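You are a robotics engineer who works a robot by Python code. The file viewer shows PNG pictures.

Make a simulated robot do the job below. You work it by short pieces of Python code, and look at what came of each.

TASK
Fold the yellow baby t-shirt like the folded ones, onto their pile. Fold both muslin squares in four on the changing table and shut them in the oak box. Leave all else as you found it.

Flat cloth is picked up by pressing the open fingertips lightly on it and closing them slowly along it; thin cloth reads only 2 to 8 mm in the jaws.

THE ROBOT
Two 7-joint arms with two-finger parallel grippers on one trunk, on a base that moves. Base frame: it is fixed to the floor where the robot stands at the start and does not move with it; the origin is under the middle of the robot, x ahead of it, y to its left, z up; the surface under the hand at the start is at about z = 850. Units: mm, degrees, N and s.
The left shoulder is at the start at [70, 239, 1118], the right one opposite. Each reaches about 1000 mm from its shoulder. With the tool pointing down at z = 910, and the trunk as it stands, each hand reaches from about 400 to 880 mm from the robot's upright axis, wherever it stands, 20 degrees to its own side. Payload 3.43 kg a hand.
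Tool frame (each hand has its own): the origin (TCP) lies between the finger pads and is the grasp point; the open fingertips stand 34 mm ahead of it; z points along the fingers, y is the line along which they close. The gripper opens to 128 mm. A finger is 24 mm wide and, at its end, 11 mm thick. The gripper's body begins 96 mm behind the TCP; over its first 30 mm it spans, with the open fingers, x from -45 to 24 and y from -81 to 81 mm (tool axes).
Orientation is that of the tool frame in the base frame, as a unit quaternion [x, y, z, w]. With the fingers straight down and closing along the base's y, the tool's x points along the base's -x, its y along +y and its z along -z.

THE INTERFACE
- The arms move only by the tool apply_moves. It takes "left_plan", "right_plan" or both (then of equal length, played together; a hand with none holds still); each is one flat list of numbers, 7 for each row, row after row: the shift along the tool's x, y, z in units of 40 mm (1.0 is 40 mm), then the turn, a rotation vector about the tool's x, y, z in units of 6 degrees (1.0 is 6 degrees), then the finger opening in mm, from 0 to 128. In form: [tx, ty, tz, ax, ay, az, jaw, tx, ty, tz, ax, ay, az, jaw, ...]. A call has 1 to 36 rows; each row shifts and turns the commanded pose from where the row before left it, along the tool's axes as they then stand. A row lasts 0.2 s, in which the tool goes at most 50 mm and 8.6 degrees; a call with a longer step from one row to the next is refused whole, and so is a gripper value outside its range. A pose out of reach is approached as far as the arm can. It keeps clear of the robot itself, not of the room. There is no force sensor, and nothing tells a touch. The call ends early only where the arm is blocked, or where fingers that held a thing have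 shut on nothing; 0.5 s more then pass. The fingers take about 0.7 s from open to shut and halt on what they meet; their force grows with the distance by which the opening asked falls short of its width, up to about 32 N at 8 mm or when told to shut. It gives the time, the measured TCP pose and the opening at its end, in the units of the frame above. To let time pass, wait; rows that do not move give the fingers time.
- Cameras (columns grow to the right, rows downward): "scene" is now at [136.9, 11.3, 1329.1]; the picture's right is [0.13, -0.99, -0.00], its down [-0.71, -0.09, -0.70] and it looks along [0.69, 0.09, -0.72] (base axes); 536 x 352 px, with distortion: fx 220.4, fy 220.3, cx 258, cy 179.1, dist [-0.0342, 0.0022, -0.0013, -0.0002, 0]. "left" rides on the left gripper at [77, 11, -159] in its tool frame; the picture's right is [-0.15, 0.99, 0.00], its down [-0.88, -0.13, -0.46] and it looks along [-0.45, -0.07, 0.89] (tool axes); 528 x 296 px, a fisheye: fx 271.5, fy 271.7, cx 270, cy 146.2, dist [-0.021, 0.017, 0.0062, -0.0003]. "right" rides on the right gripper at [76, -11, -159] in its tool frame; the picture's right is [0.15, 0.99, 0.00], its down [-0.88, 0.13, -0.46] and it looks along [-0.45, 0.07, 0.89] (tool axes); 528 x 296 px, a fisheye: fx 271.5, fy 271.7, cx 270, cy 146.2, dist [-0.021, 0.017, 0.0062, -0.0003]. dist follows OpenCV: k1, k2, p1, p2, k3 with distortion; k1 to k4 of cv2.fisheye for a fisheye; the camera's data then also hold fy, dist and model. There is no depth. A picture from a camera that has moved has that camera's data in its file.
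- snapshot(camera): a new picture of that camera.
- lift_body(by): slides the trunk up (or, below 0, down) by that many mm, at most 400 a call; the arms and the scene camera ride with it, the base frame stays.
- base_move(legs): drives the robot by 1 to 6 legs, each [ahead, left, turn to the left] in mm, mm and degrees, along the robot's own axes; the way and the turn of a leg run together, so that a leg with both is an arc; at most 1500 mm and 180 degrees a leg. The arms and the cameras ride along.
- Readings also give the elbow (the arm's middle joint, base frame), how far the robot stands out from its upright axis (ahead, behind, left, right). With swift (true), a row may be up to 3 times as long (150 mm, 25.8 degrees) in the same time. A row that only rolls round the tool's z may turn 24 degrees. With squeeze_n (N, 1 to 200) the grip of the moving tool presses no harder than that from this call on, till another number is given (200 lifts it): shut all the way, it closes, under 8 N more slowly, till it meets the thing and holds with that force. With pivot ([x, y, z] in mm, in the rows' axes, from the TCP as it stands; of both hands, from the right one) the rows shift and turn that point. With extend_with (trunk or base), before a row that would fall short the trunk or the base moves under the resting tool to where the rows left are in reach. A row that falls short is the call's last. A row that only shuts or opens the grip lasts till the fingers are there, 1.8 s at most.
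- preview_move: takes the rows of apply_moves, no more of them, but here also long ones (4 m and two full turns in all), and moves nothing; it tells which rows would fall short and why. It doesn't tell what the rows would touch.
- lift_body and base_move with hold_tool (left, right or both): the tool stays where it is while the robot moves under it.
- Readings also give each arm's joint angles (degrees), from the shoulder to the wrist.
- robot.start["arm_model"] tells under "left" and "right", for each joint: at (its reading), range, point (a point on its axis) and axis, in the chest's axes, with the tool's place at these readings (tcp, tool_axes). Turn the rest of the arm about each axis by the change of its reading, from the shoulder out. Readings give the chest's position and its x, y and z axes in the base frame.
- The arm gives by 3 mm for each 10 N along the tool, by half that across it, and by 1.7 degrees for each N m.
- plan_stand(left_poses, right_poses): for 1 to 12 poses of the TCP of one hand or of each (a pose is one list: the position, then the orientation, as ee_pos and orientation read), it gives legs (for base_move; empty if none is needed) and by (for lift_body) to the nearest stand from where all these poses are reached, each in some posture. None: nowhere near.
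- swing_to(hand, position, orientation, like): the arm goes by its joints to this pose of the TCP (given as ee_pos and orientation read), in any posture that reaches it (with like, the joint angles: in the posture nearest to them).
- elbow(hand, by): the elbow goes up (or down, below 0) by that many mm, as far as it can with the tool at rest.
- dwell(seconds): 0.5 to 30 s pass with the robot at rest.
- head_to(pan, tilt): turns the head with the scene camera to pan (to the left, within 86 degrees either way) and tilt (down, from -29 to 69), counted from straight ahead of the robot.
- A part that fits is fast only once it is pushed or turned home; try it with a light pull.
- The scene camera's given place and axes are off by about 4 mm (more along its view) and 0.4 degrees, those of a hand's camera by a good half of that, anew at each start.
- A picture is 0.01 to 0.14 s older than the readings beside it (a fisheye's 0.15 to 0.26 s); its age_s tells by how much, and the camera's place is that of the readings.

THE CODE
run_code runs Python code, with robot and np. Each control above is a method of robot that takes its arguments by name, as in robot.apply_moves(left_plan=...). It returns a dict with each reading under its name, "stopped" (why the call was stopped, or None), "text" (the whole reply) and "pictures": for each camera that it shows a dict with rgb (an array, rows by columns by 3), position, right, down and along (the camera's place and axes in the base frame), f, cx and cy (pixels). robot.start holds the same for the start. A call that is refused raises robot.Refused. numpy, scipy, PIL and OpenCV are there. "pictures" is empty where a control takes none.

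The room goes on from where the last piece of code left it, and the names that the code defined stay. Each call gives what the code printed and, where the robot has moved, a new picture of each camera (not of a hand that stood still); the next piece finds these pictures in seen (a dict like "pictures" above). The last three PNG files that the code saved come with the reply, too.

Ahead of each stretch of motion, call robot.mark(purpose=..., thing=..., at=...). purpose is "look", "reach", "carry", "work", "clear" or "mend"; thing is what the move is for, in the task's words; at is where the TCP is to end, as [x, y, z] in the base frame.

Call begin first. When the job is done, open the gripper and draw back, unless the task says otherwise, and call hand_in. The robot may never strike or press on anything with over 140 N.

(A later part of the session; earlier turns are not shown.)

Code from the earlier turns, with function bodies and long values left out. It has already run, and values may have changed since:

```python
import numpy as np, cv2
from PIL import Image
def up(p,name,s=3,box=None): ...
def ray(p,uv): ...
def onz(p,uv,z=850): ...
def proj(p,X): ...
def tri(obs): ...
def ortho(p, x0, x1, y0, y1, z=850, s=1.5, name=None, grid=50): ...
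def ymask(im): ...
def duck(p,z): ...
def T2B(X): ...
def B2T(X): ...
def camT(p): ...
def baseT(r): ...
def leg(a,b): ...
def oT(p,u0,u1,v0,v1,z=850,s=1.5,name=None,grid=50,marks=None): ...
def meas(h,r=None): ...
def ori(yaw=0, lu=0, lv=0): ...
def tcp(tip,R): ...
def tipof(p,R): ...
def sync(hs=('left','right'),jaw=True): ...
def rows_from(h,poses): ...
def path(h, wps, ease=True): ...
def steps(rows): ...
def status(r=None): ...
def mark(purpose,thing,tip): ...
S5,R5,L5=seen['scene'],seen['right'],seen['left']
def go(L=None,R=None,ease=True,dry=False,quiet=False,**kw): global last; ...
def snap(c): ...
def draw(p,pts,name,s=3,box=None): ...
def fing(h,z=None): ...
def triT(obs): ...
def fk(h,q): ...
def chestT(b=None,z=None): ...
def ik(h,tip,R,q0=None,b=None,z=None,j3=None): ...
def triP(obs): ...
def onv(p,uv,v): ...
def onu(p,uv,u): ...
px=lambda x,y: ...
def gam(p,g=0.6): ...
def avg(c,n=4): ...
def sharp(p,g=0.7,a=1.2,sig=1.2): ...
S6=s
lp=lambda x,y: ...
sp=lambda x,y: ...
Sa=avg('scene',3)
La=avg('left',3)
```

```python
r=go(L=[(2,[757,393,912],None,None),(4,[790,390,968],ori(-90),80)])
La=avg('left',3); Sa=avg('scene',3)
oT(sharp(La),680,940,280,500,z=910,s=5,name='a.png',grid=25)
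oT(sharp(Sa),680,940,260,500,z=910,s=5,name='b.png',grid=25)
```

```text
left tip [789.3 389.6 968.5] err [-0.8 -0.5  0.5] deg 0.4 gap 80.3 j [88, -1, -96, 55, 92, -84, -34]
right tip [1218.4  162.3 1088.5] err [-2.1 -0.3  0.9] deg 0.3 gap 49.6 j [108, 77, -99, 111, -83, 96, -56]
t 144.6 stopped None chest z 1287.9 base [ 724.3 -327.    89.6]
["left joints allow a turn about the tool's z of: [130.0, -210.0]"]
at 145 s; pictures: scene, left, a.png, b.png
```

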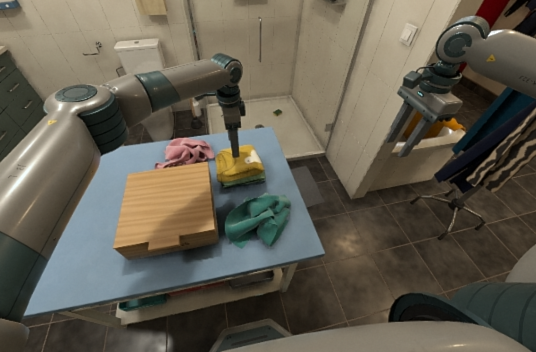

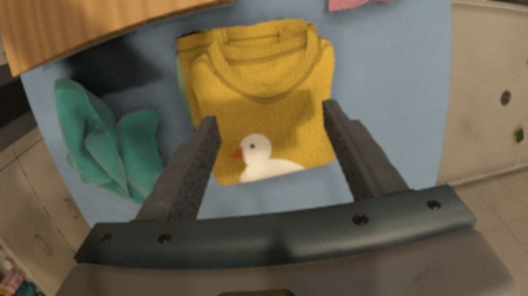

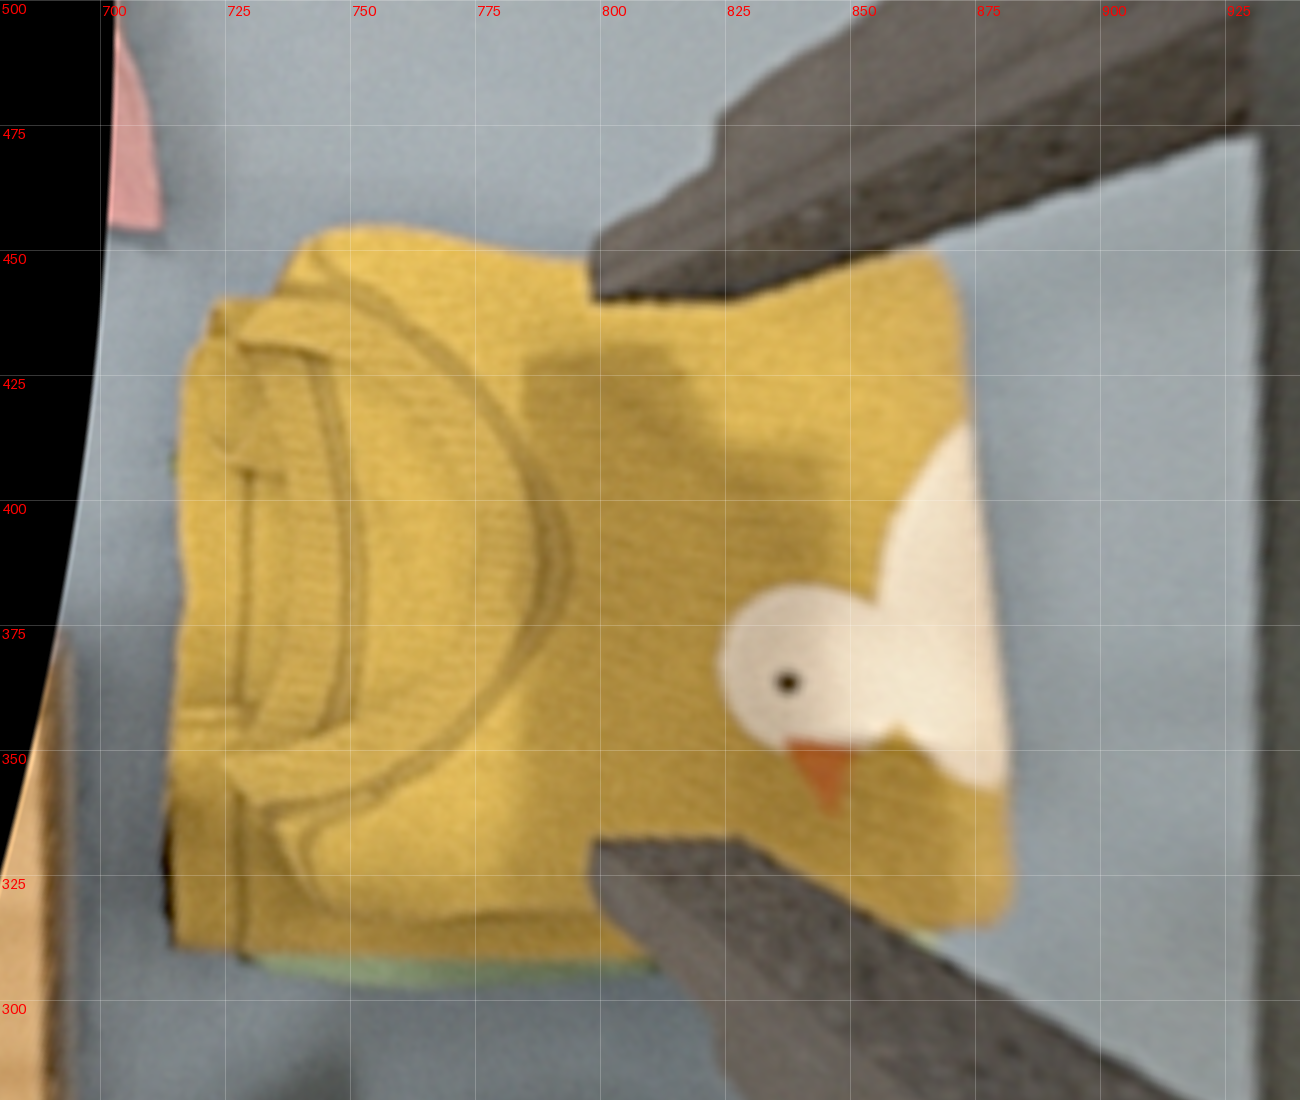

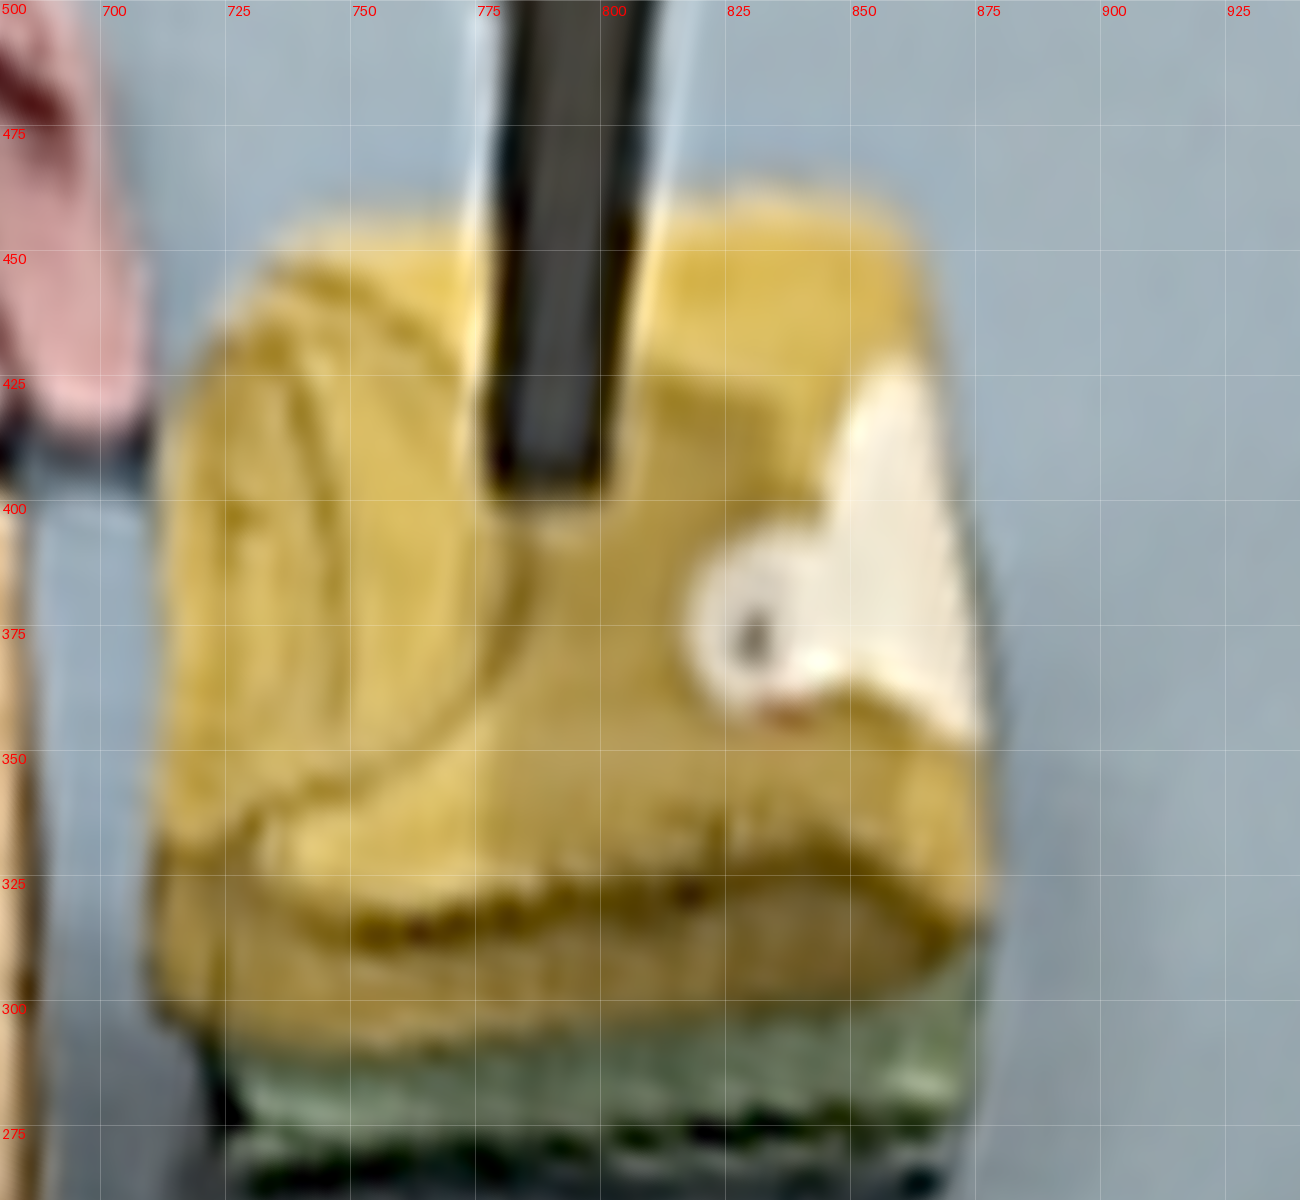

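```python
mark("work","yellow baby t-shirt",[842,381,898])
r=go(L=[(4,[856,381,940],None,74),(3,[846,381,910],None,None),(2,[843,381,898],None,None),(1,None,None,None)])
mark("clear","yellow baby t-shirt",[790,380,990])
r=go(L=[(2,[843,381,920],None,None),(4,[790,380,990],None,90)])
La=avg('left',3); Sa=avg('scene',3)
oT(sharp(La),680,940,280,500,z=910,s=5,name='a.png',grid=25)
oT(sharp(Sa),680,940,260,500,z=910,s=5,name='b.png',grid=25)
A=oT(S6,680,980,220,500,z=860,s=2.3); B=oT(Sa,680,980,220,500,z=860,s=2.3); Image.fromarray(np.hstack([A,B])).save('c.png')
```

```text
left tip [844.2 381.1 901.7] err [ 1.1 -0.1  3.7] deg 0.3 gap 74.4 j [83, -10, -98, 43, 90, -80, -36]
right tip [1218.6  161.6 1088.4] err [-1.8 -1.   0.8] deg 0.1 gap 49.6 j [108, 77, -99, 111, -83, 96, -56]
t 146.7 stopped None chest z 1288.1 base [ 724.3 -327.    89.6]
["left joints allow a turn about the tool's z of: [130.0, -210.0]"]
left tip [789.2 380.2 990.2] err [-0.8  0.   0.2] deg 0.4 gap 89.5 j [90, 0, -95, 59, 92, -86, -32]
right tip [1218.7  162.4 1088.1] err [-1.7 -0.2  0.5] deg 0.1 gap 49.6 j [108, 77, -100, 111, -83, 96, -56]
t 148.5 stopped None chest z 1288.8 base [ 724.2 -327.    89.6]
["left joints allow a turn about the tool's z of: [140.0, -200.0]"]
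at 148 s; pictures: scene, left, a.png, b.png, c.png
```

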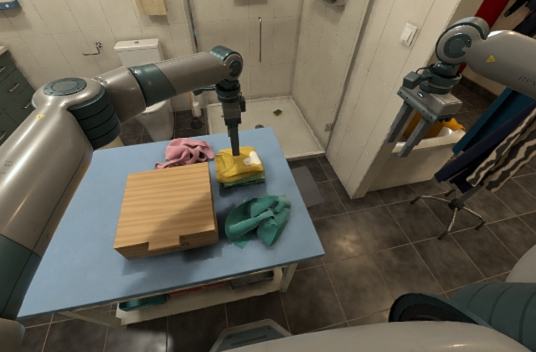

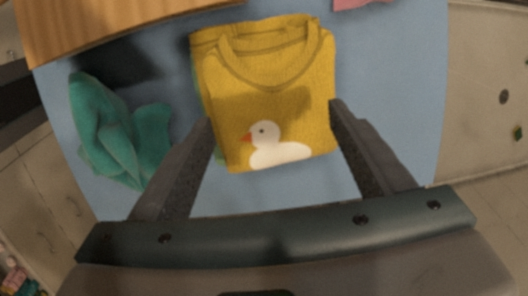

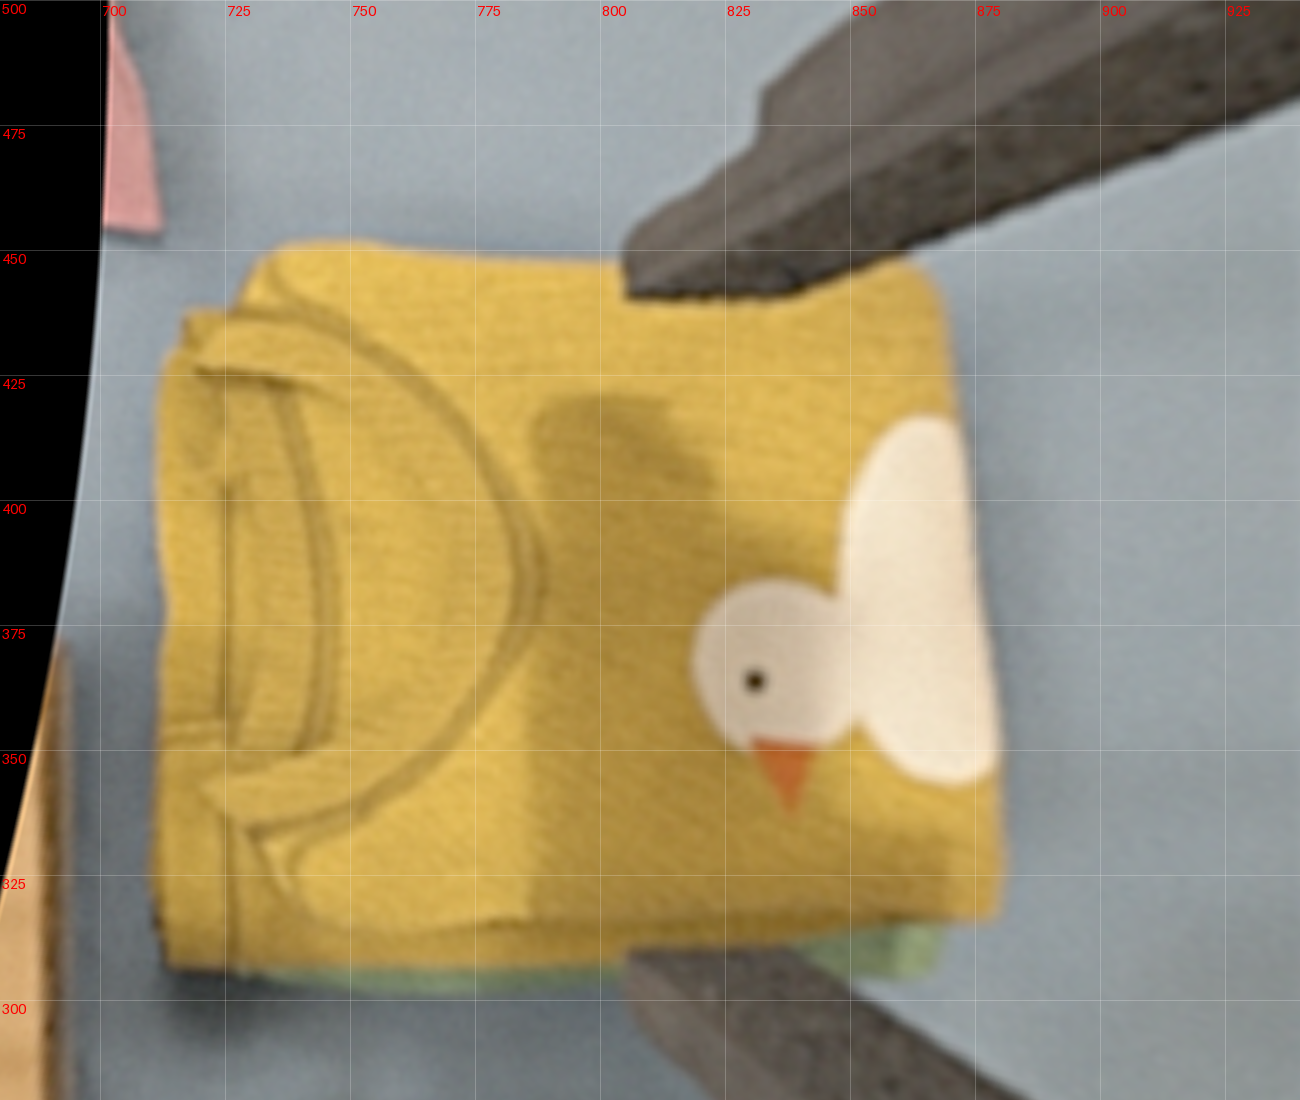

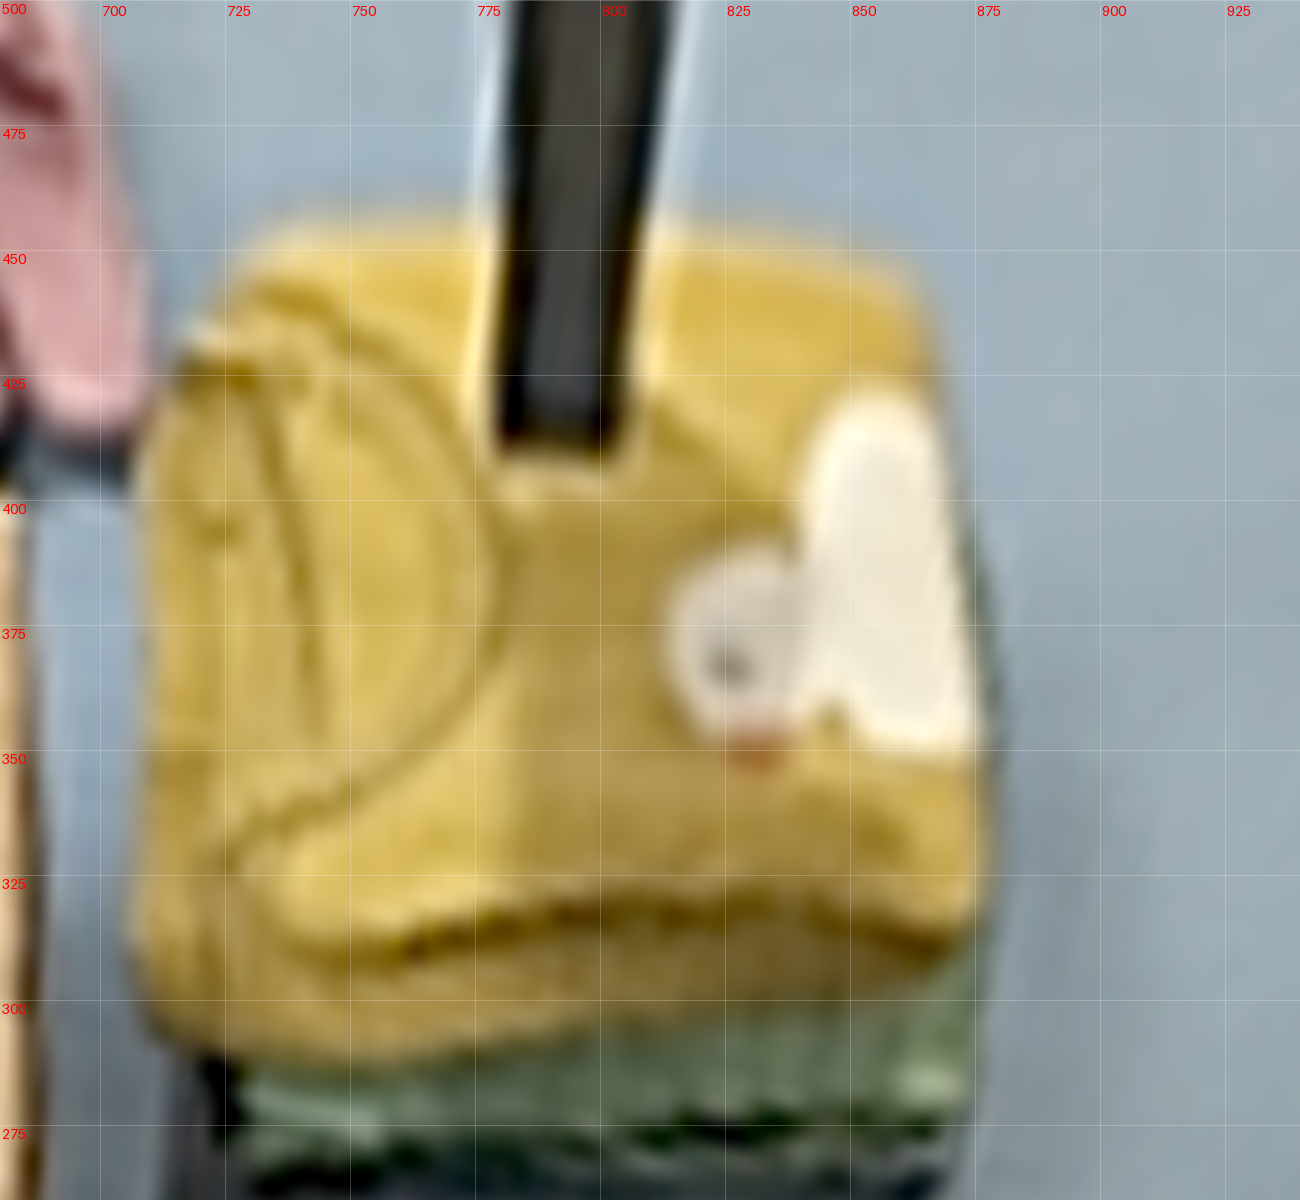

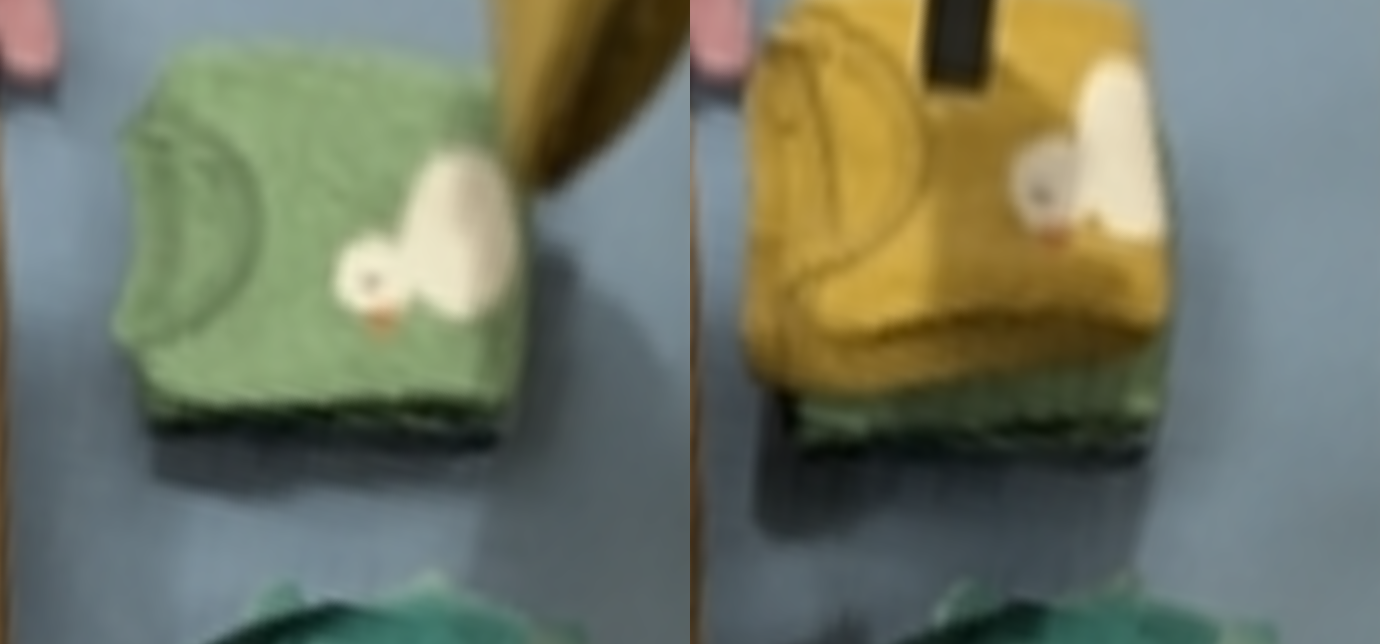

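```python
La=avg('left',5); Sa=avg('scene',5)
oT(sharp(La),690,980,20,290,z=875,s=4,name='a.png',grid=25)
oT(sharp(Sa),690,980,20,290,z=875,s=4,name='b.png',grid=25)
oT(sharp(R5),690,980,20,290,z=875,s=4,name='c.png',grid=25)
```

```text
at 148 s; pictures: a.png, b.png, c.png
```

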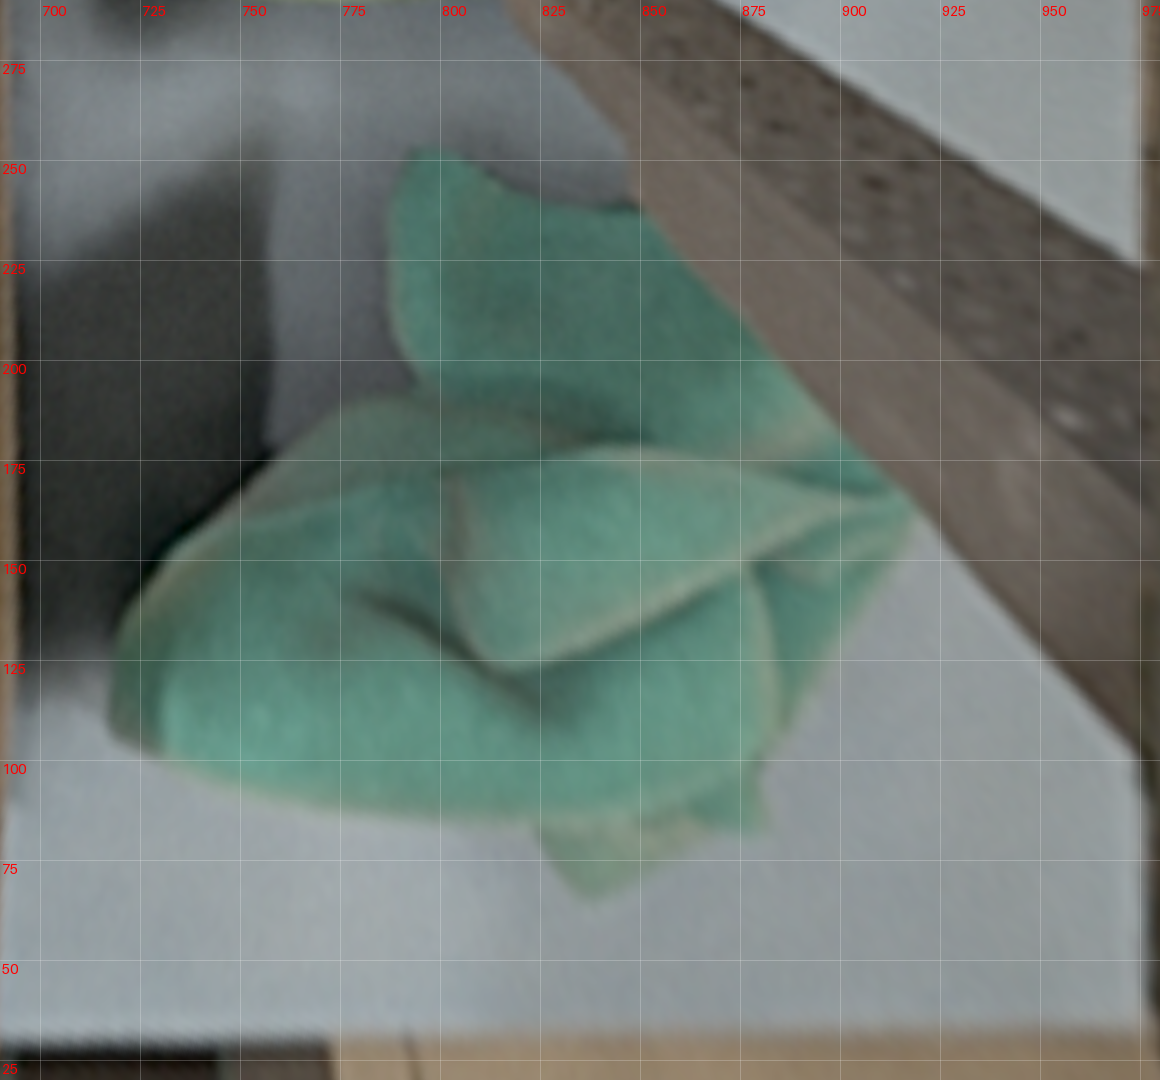

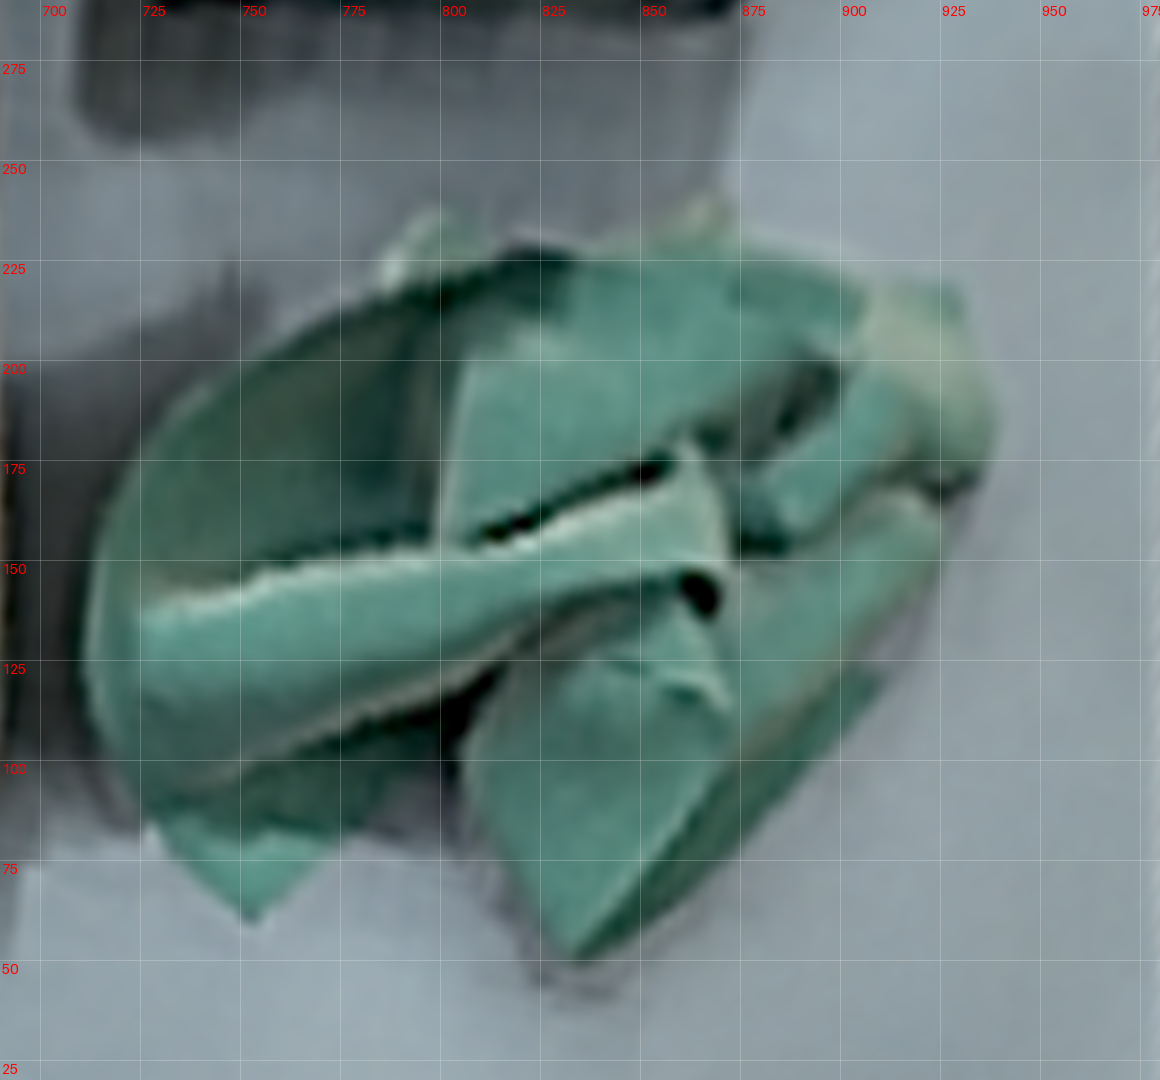

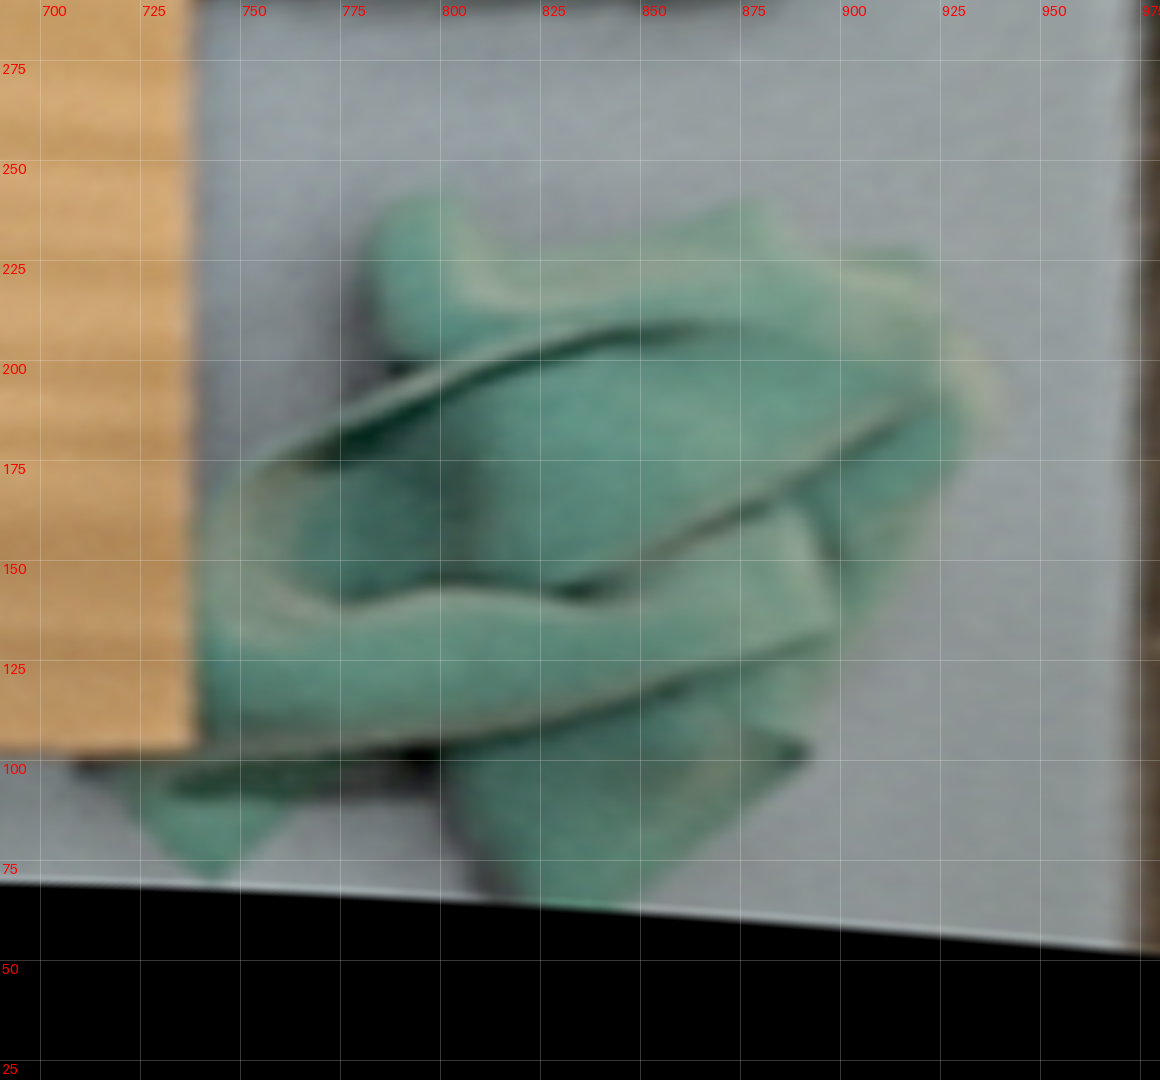

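```python
sync()
mark("reach","teal muslin square",[850,60,975])
WL=[(12,[650,100,1010],ori(-90,-5),60)]; WR=[(12,[860,55,985],ori(-20,5),128)]
pv=go(L=WL,R=WR,dry=True)
if 'every row' in pv['text']:
    r=go(L=WL,R=WR)
    Ra=avg('right',4); La=avg('left',4)
    oT(sharp(Ra),690,980,20,290,z=870,s=4,name='a.png',grid=25)
    up(sharp(Ra),'b.png',2.6); up(sharp(La),'c.png',2.6)
```

```text
[(np.float64(33.8), np.float64(0.4), 12), (np.float64(41.6), np.float64(5.9), 12)] 1.0
every row is in reach
left tip [ 648.4   99.9 1011.1] err [-1.7  0.1  1.1] deg 0.6 gap 59.6 j [93, 32, -94, 132, 89, -81, 9]
right tip [860.9  55.  984.3] err [ 0.9 -0.1 -0.7] deg 0.2 gap 127.6 j [94, 40, -102, 142, -97, 77, -58]
t 152.1 stopped None chest z 1287.4 base [ 724.2 -327.    89.6]
["left joints allow a turn about the tool's z of: [180.0, -160.0]", "right joints allow a turn about the tool's z of: [230.0, -110.0]"]
at 152 s; pictures: scene, right, left, a.png, b.png, c.png
```

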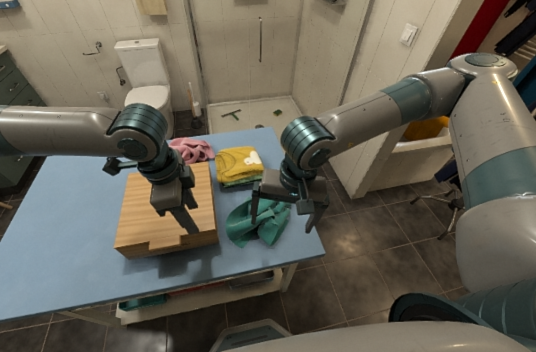

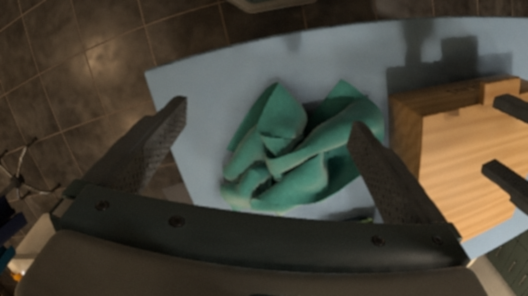

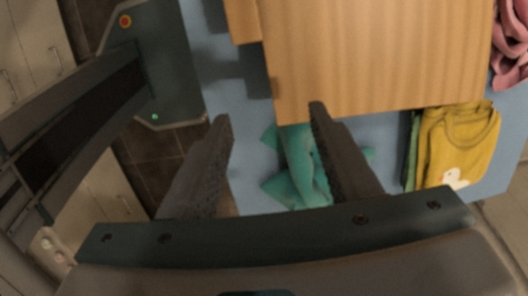

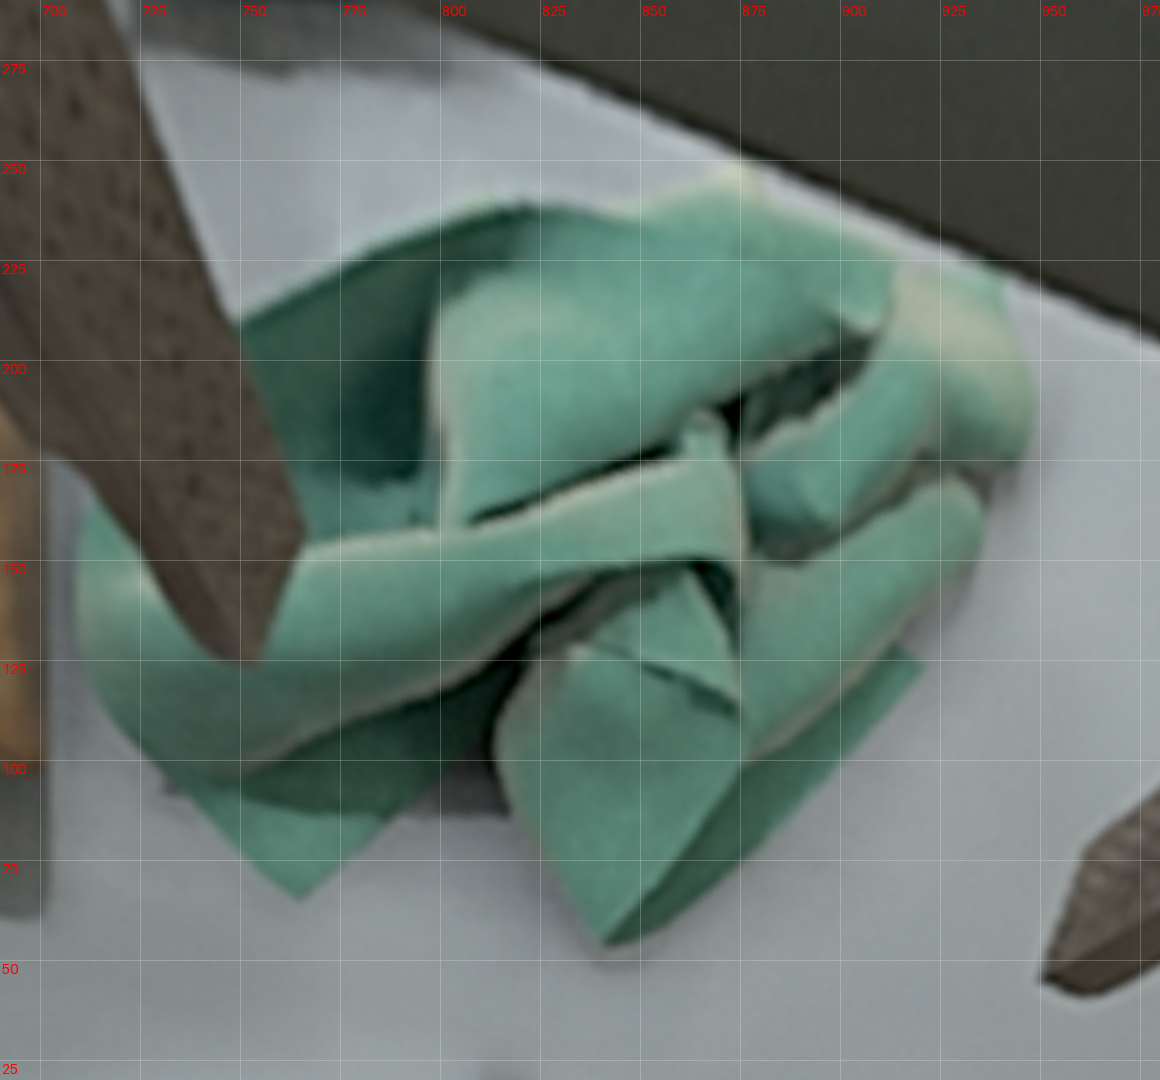

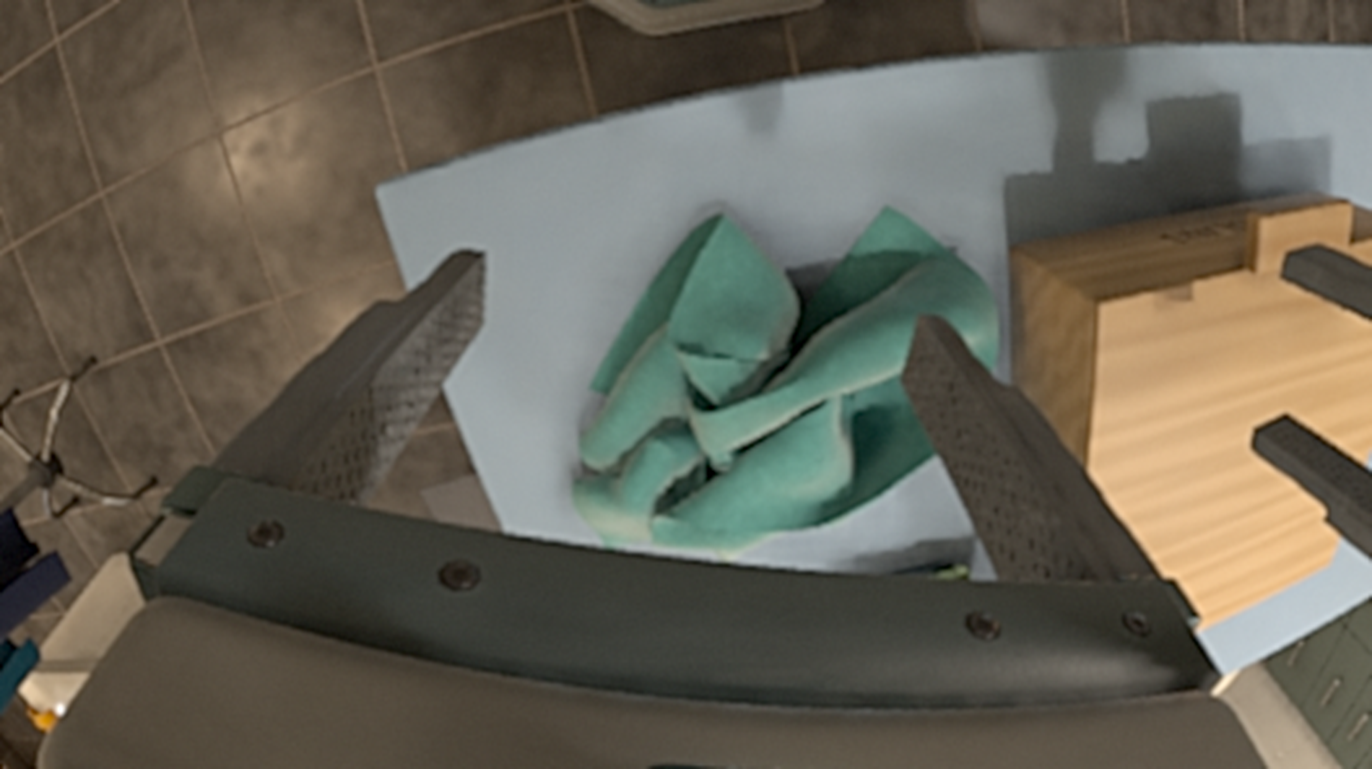

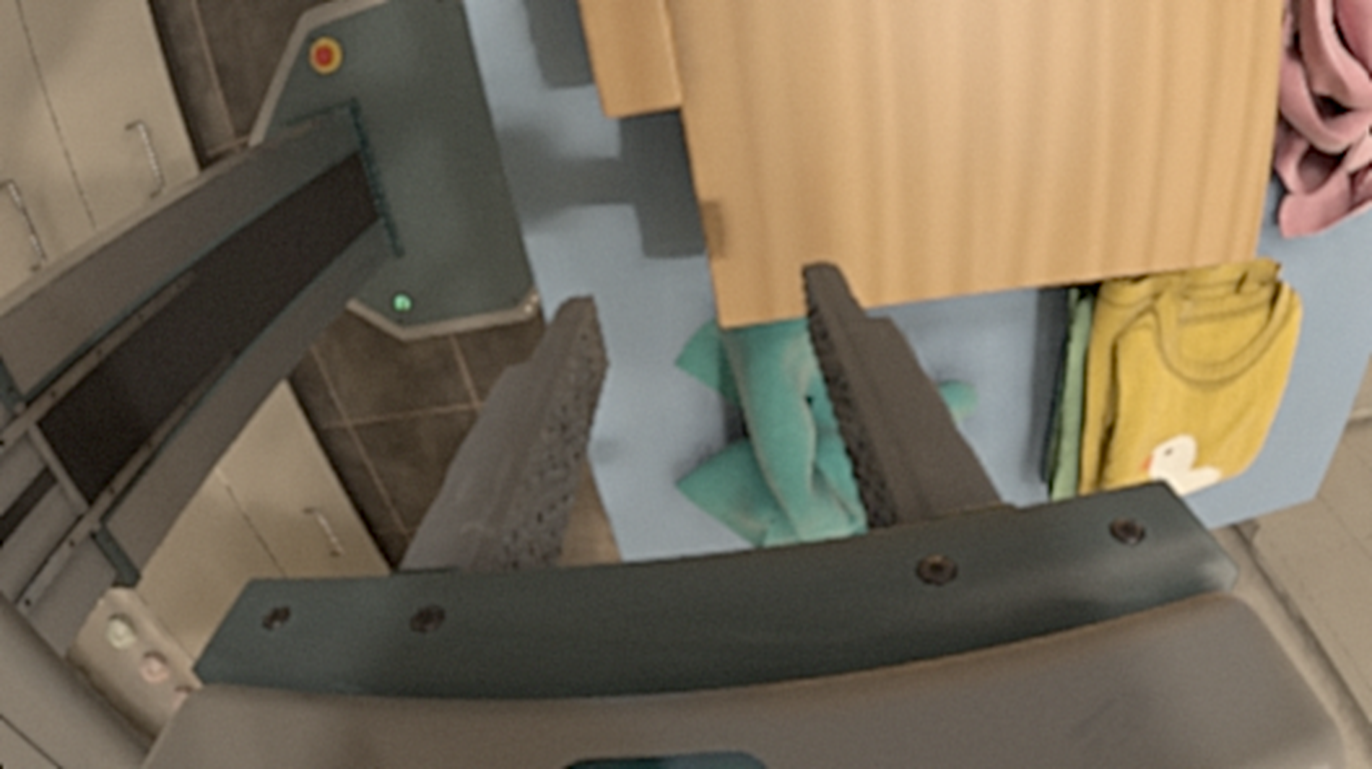

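```python
Sa=avg('scene',3)
f=lambda x,y,s=2.6:(x/s-.5,y/s-.5)
print('A',triP([(Ra,f(888,206)),(La,f(675,362))]), onz(camT(Ra),f(888,206),852).round(1), onz(camT(La),f(675,362),852).round(1))
print('B',triP([(Ra,f(720,213)),(La,f(677,485))]))
print('box corner top',triP([(Ra,f(1097,300)),(La,f(722,329))]))
print('C',onz(camT(Ra),f(591,388),853).round(1))
print('box bottom corner',onz(camT(Ra),f(1010,250),850).round(1))
X=triP([(Ra,f(1097,300)),(La,f(722,329))])[0]
draw(sharp(Sa),[X,[760,71,852],onz(camT(Ra),f(1010,250),850)[0]],'a.png',10,(190,190,300,270))
up(sharp(Ra,0.55),'b.png',8,(210,65,400,215))
```

```text
A (array([757.2,  68.8, 849.8]), [array([ 0.3, -1.4]), array([1.2, 0.4])]) [[758.6  69.9 852. ]] [[755.1  67.4 852. ]]
B (array([840.9,  54.6, 857.9]), [array([ 0.2, -0.9]), array([0.6, 0.2])])
box corner top (array([692.9, 101.3, 938.3]), [array([ 0.1, -0.5]), array([0.5, 0.2])])
C [[923.7 131.  853. ]]
box bottom corner [[690.6 106.1 850. ]]
at 152 s; pictures: a.png, b.png
```

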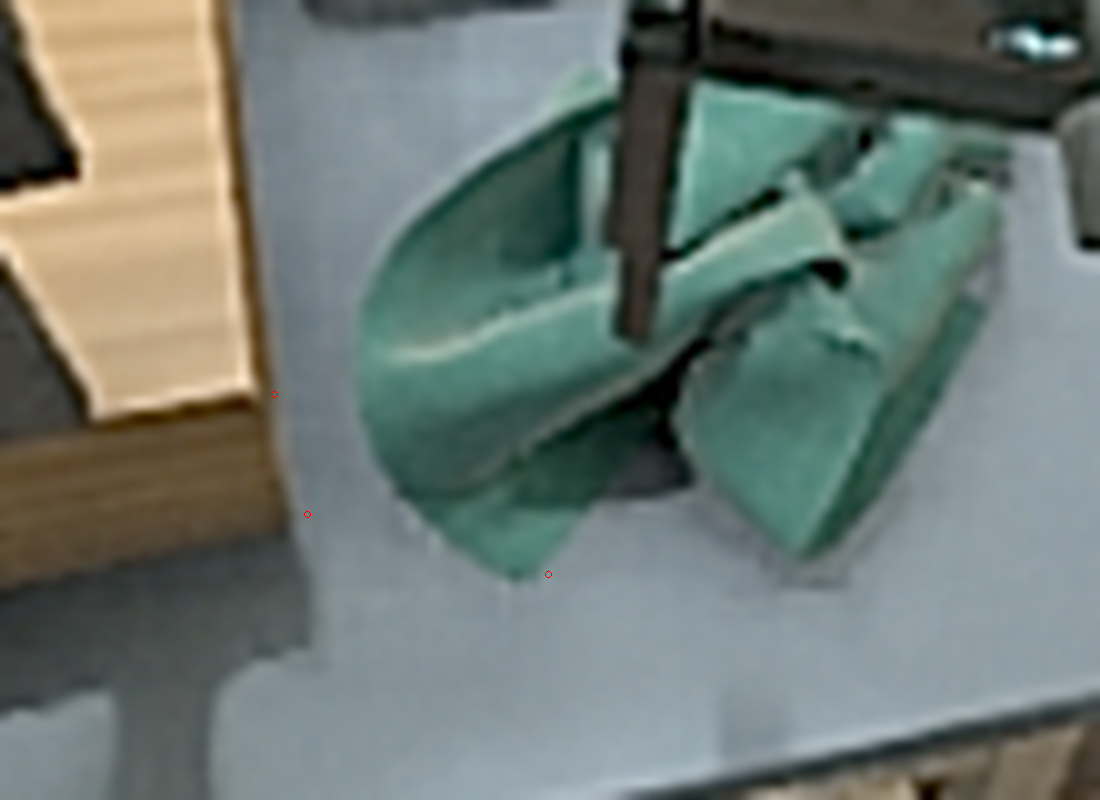

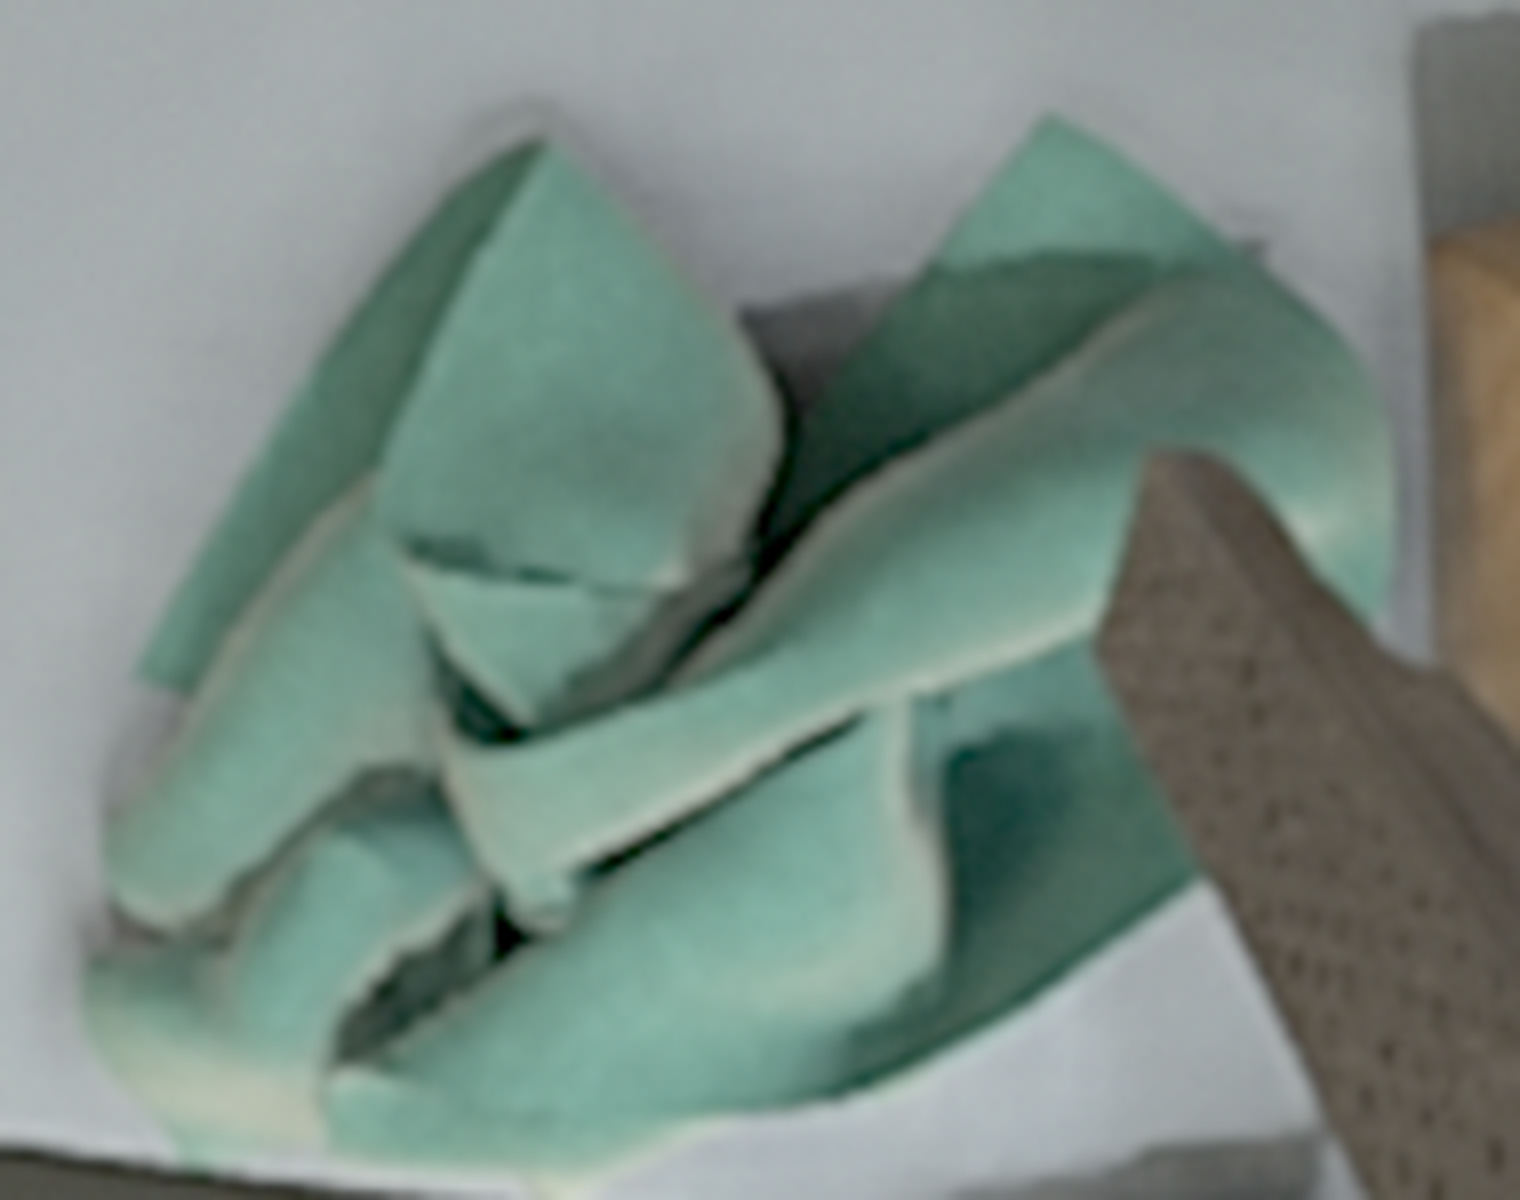

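```python
_camT=camT
def camT(p):
    q=_camT(p)
    if p['model']!='fisheye': q['cx']=p['cx']-1.8
    return q
mark("reach","teal muslin square",[762,89,852])
Ra_=ori(10)
r=go(L=[(8,[480,130,1100],ori(-90),70)],R=[(6,[772,80,915],ori(8),34),(3,[762,88,868],Ra_,30)])
draw(sharp(snap('right'),0.55),fing('right',852),'a.png',5,(170,40,390,190))
```

```text
left tip [ 478.9  131.9 1100.6] err [-1.2  2.2  0.6] deg 0.8 gap 69.6 j [102, 54, -90, 129, 102, -93, -15]
right tip [763.3  88.2 867.1] err [ 1.1  0.2 -0.9] deg 0.4 gap 29.6 j [84, 19, -110, 123, -108, 76, -83]
t 155.2 stopped None chest z 1289.1 base [ 724.2 -327.    89.6]
["left joints allow a turn about the tool's z of: [160.0, -190.0]", "right joints allow a turn about the tool's z of: [270.0, -90.0]"]
at 155 s; pictures: scene, right, left, a.png
```

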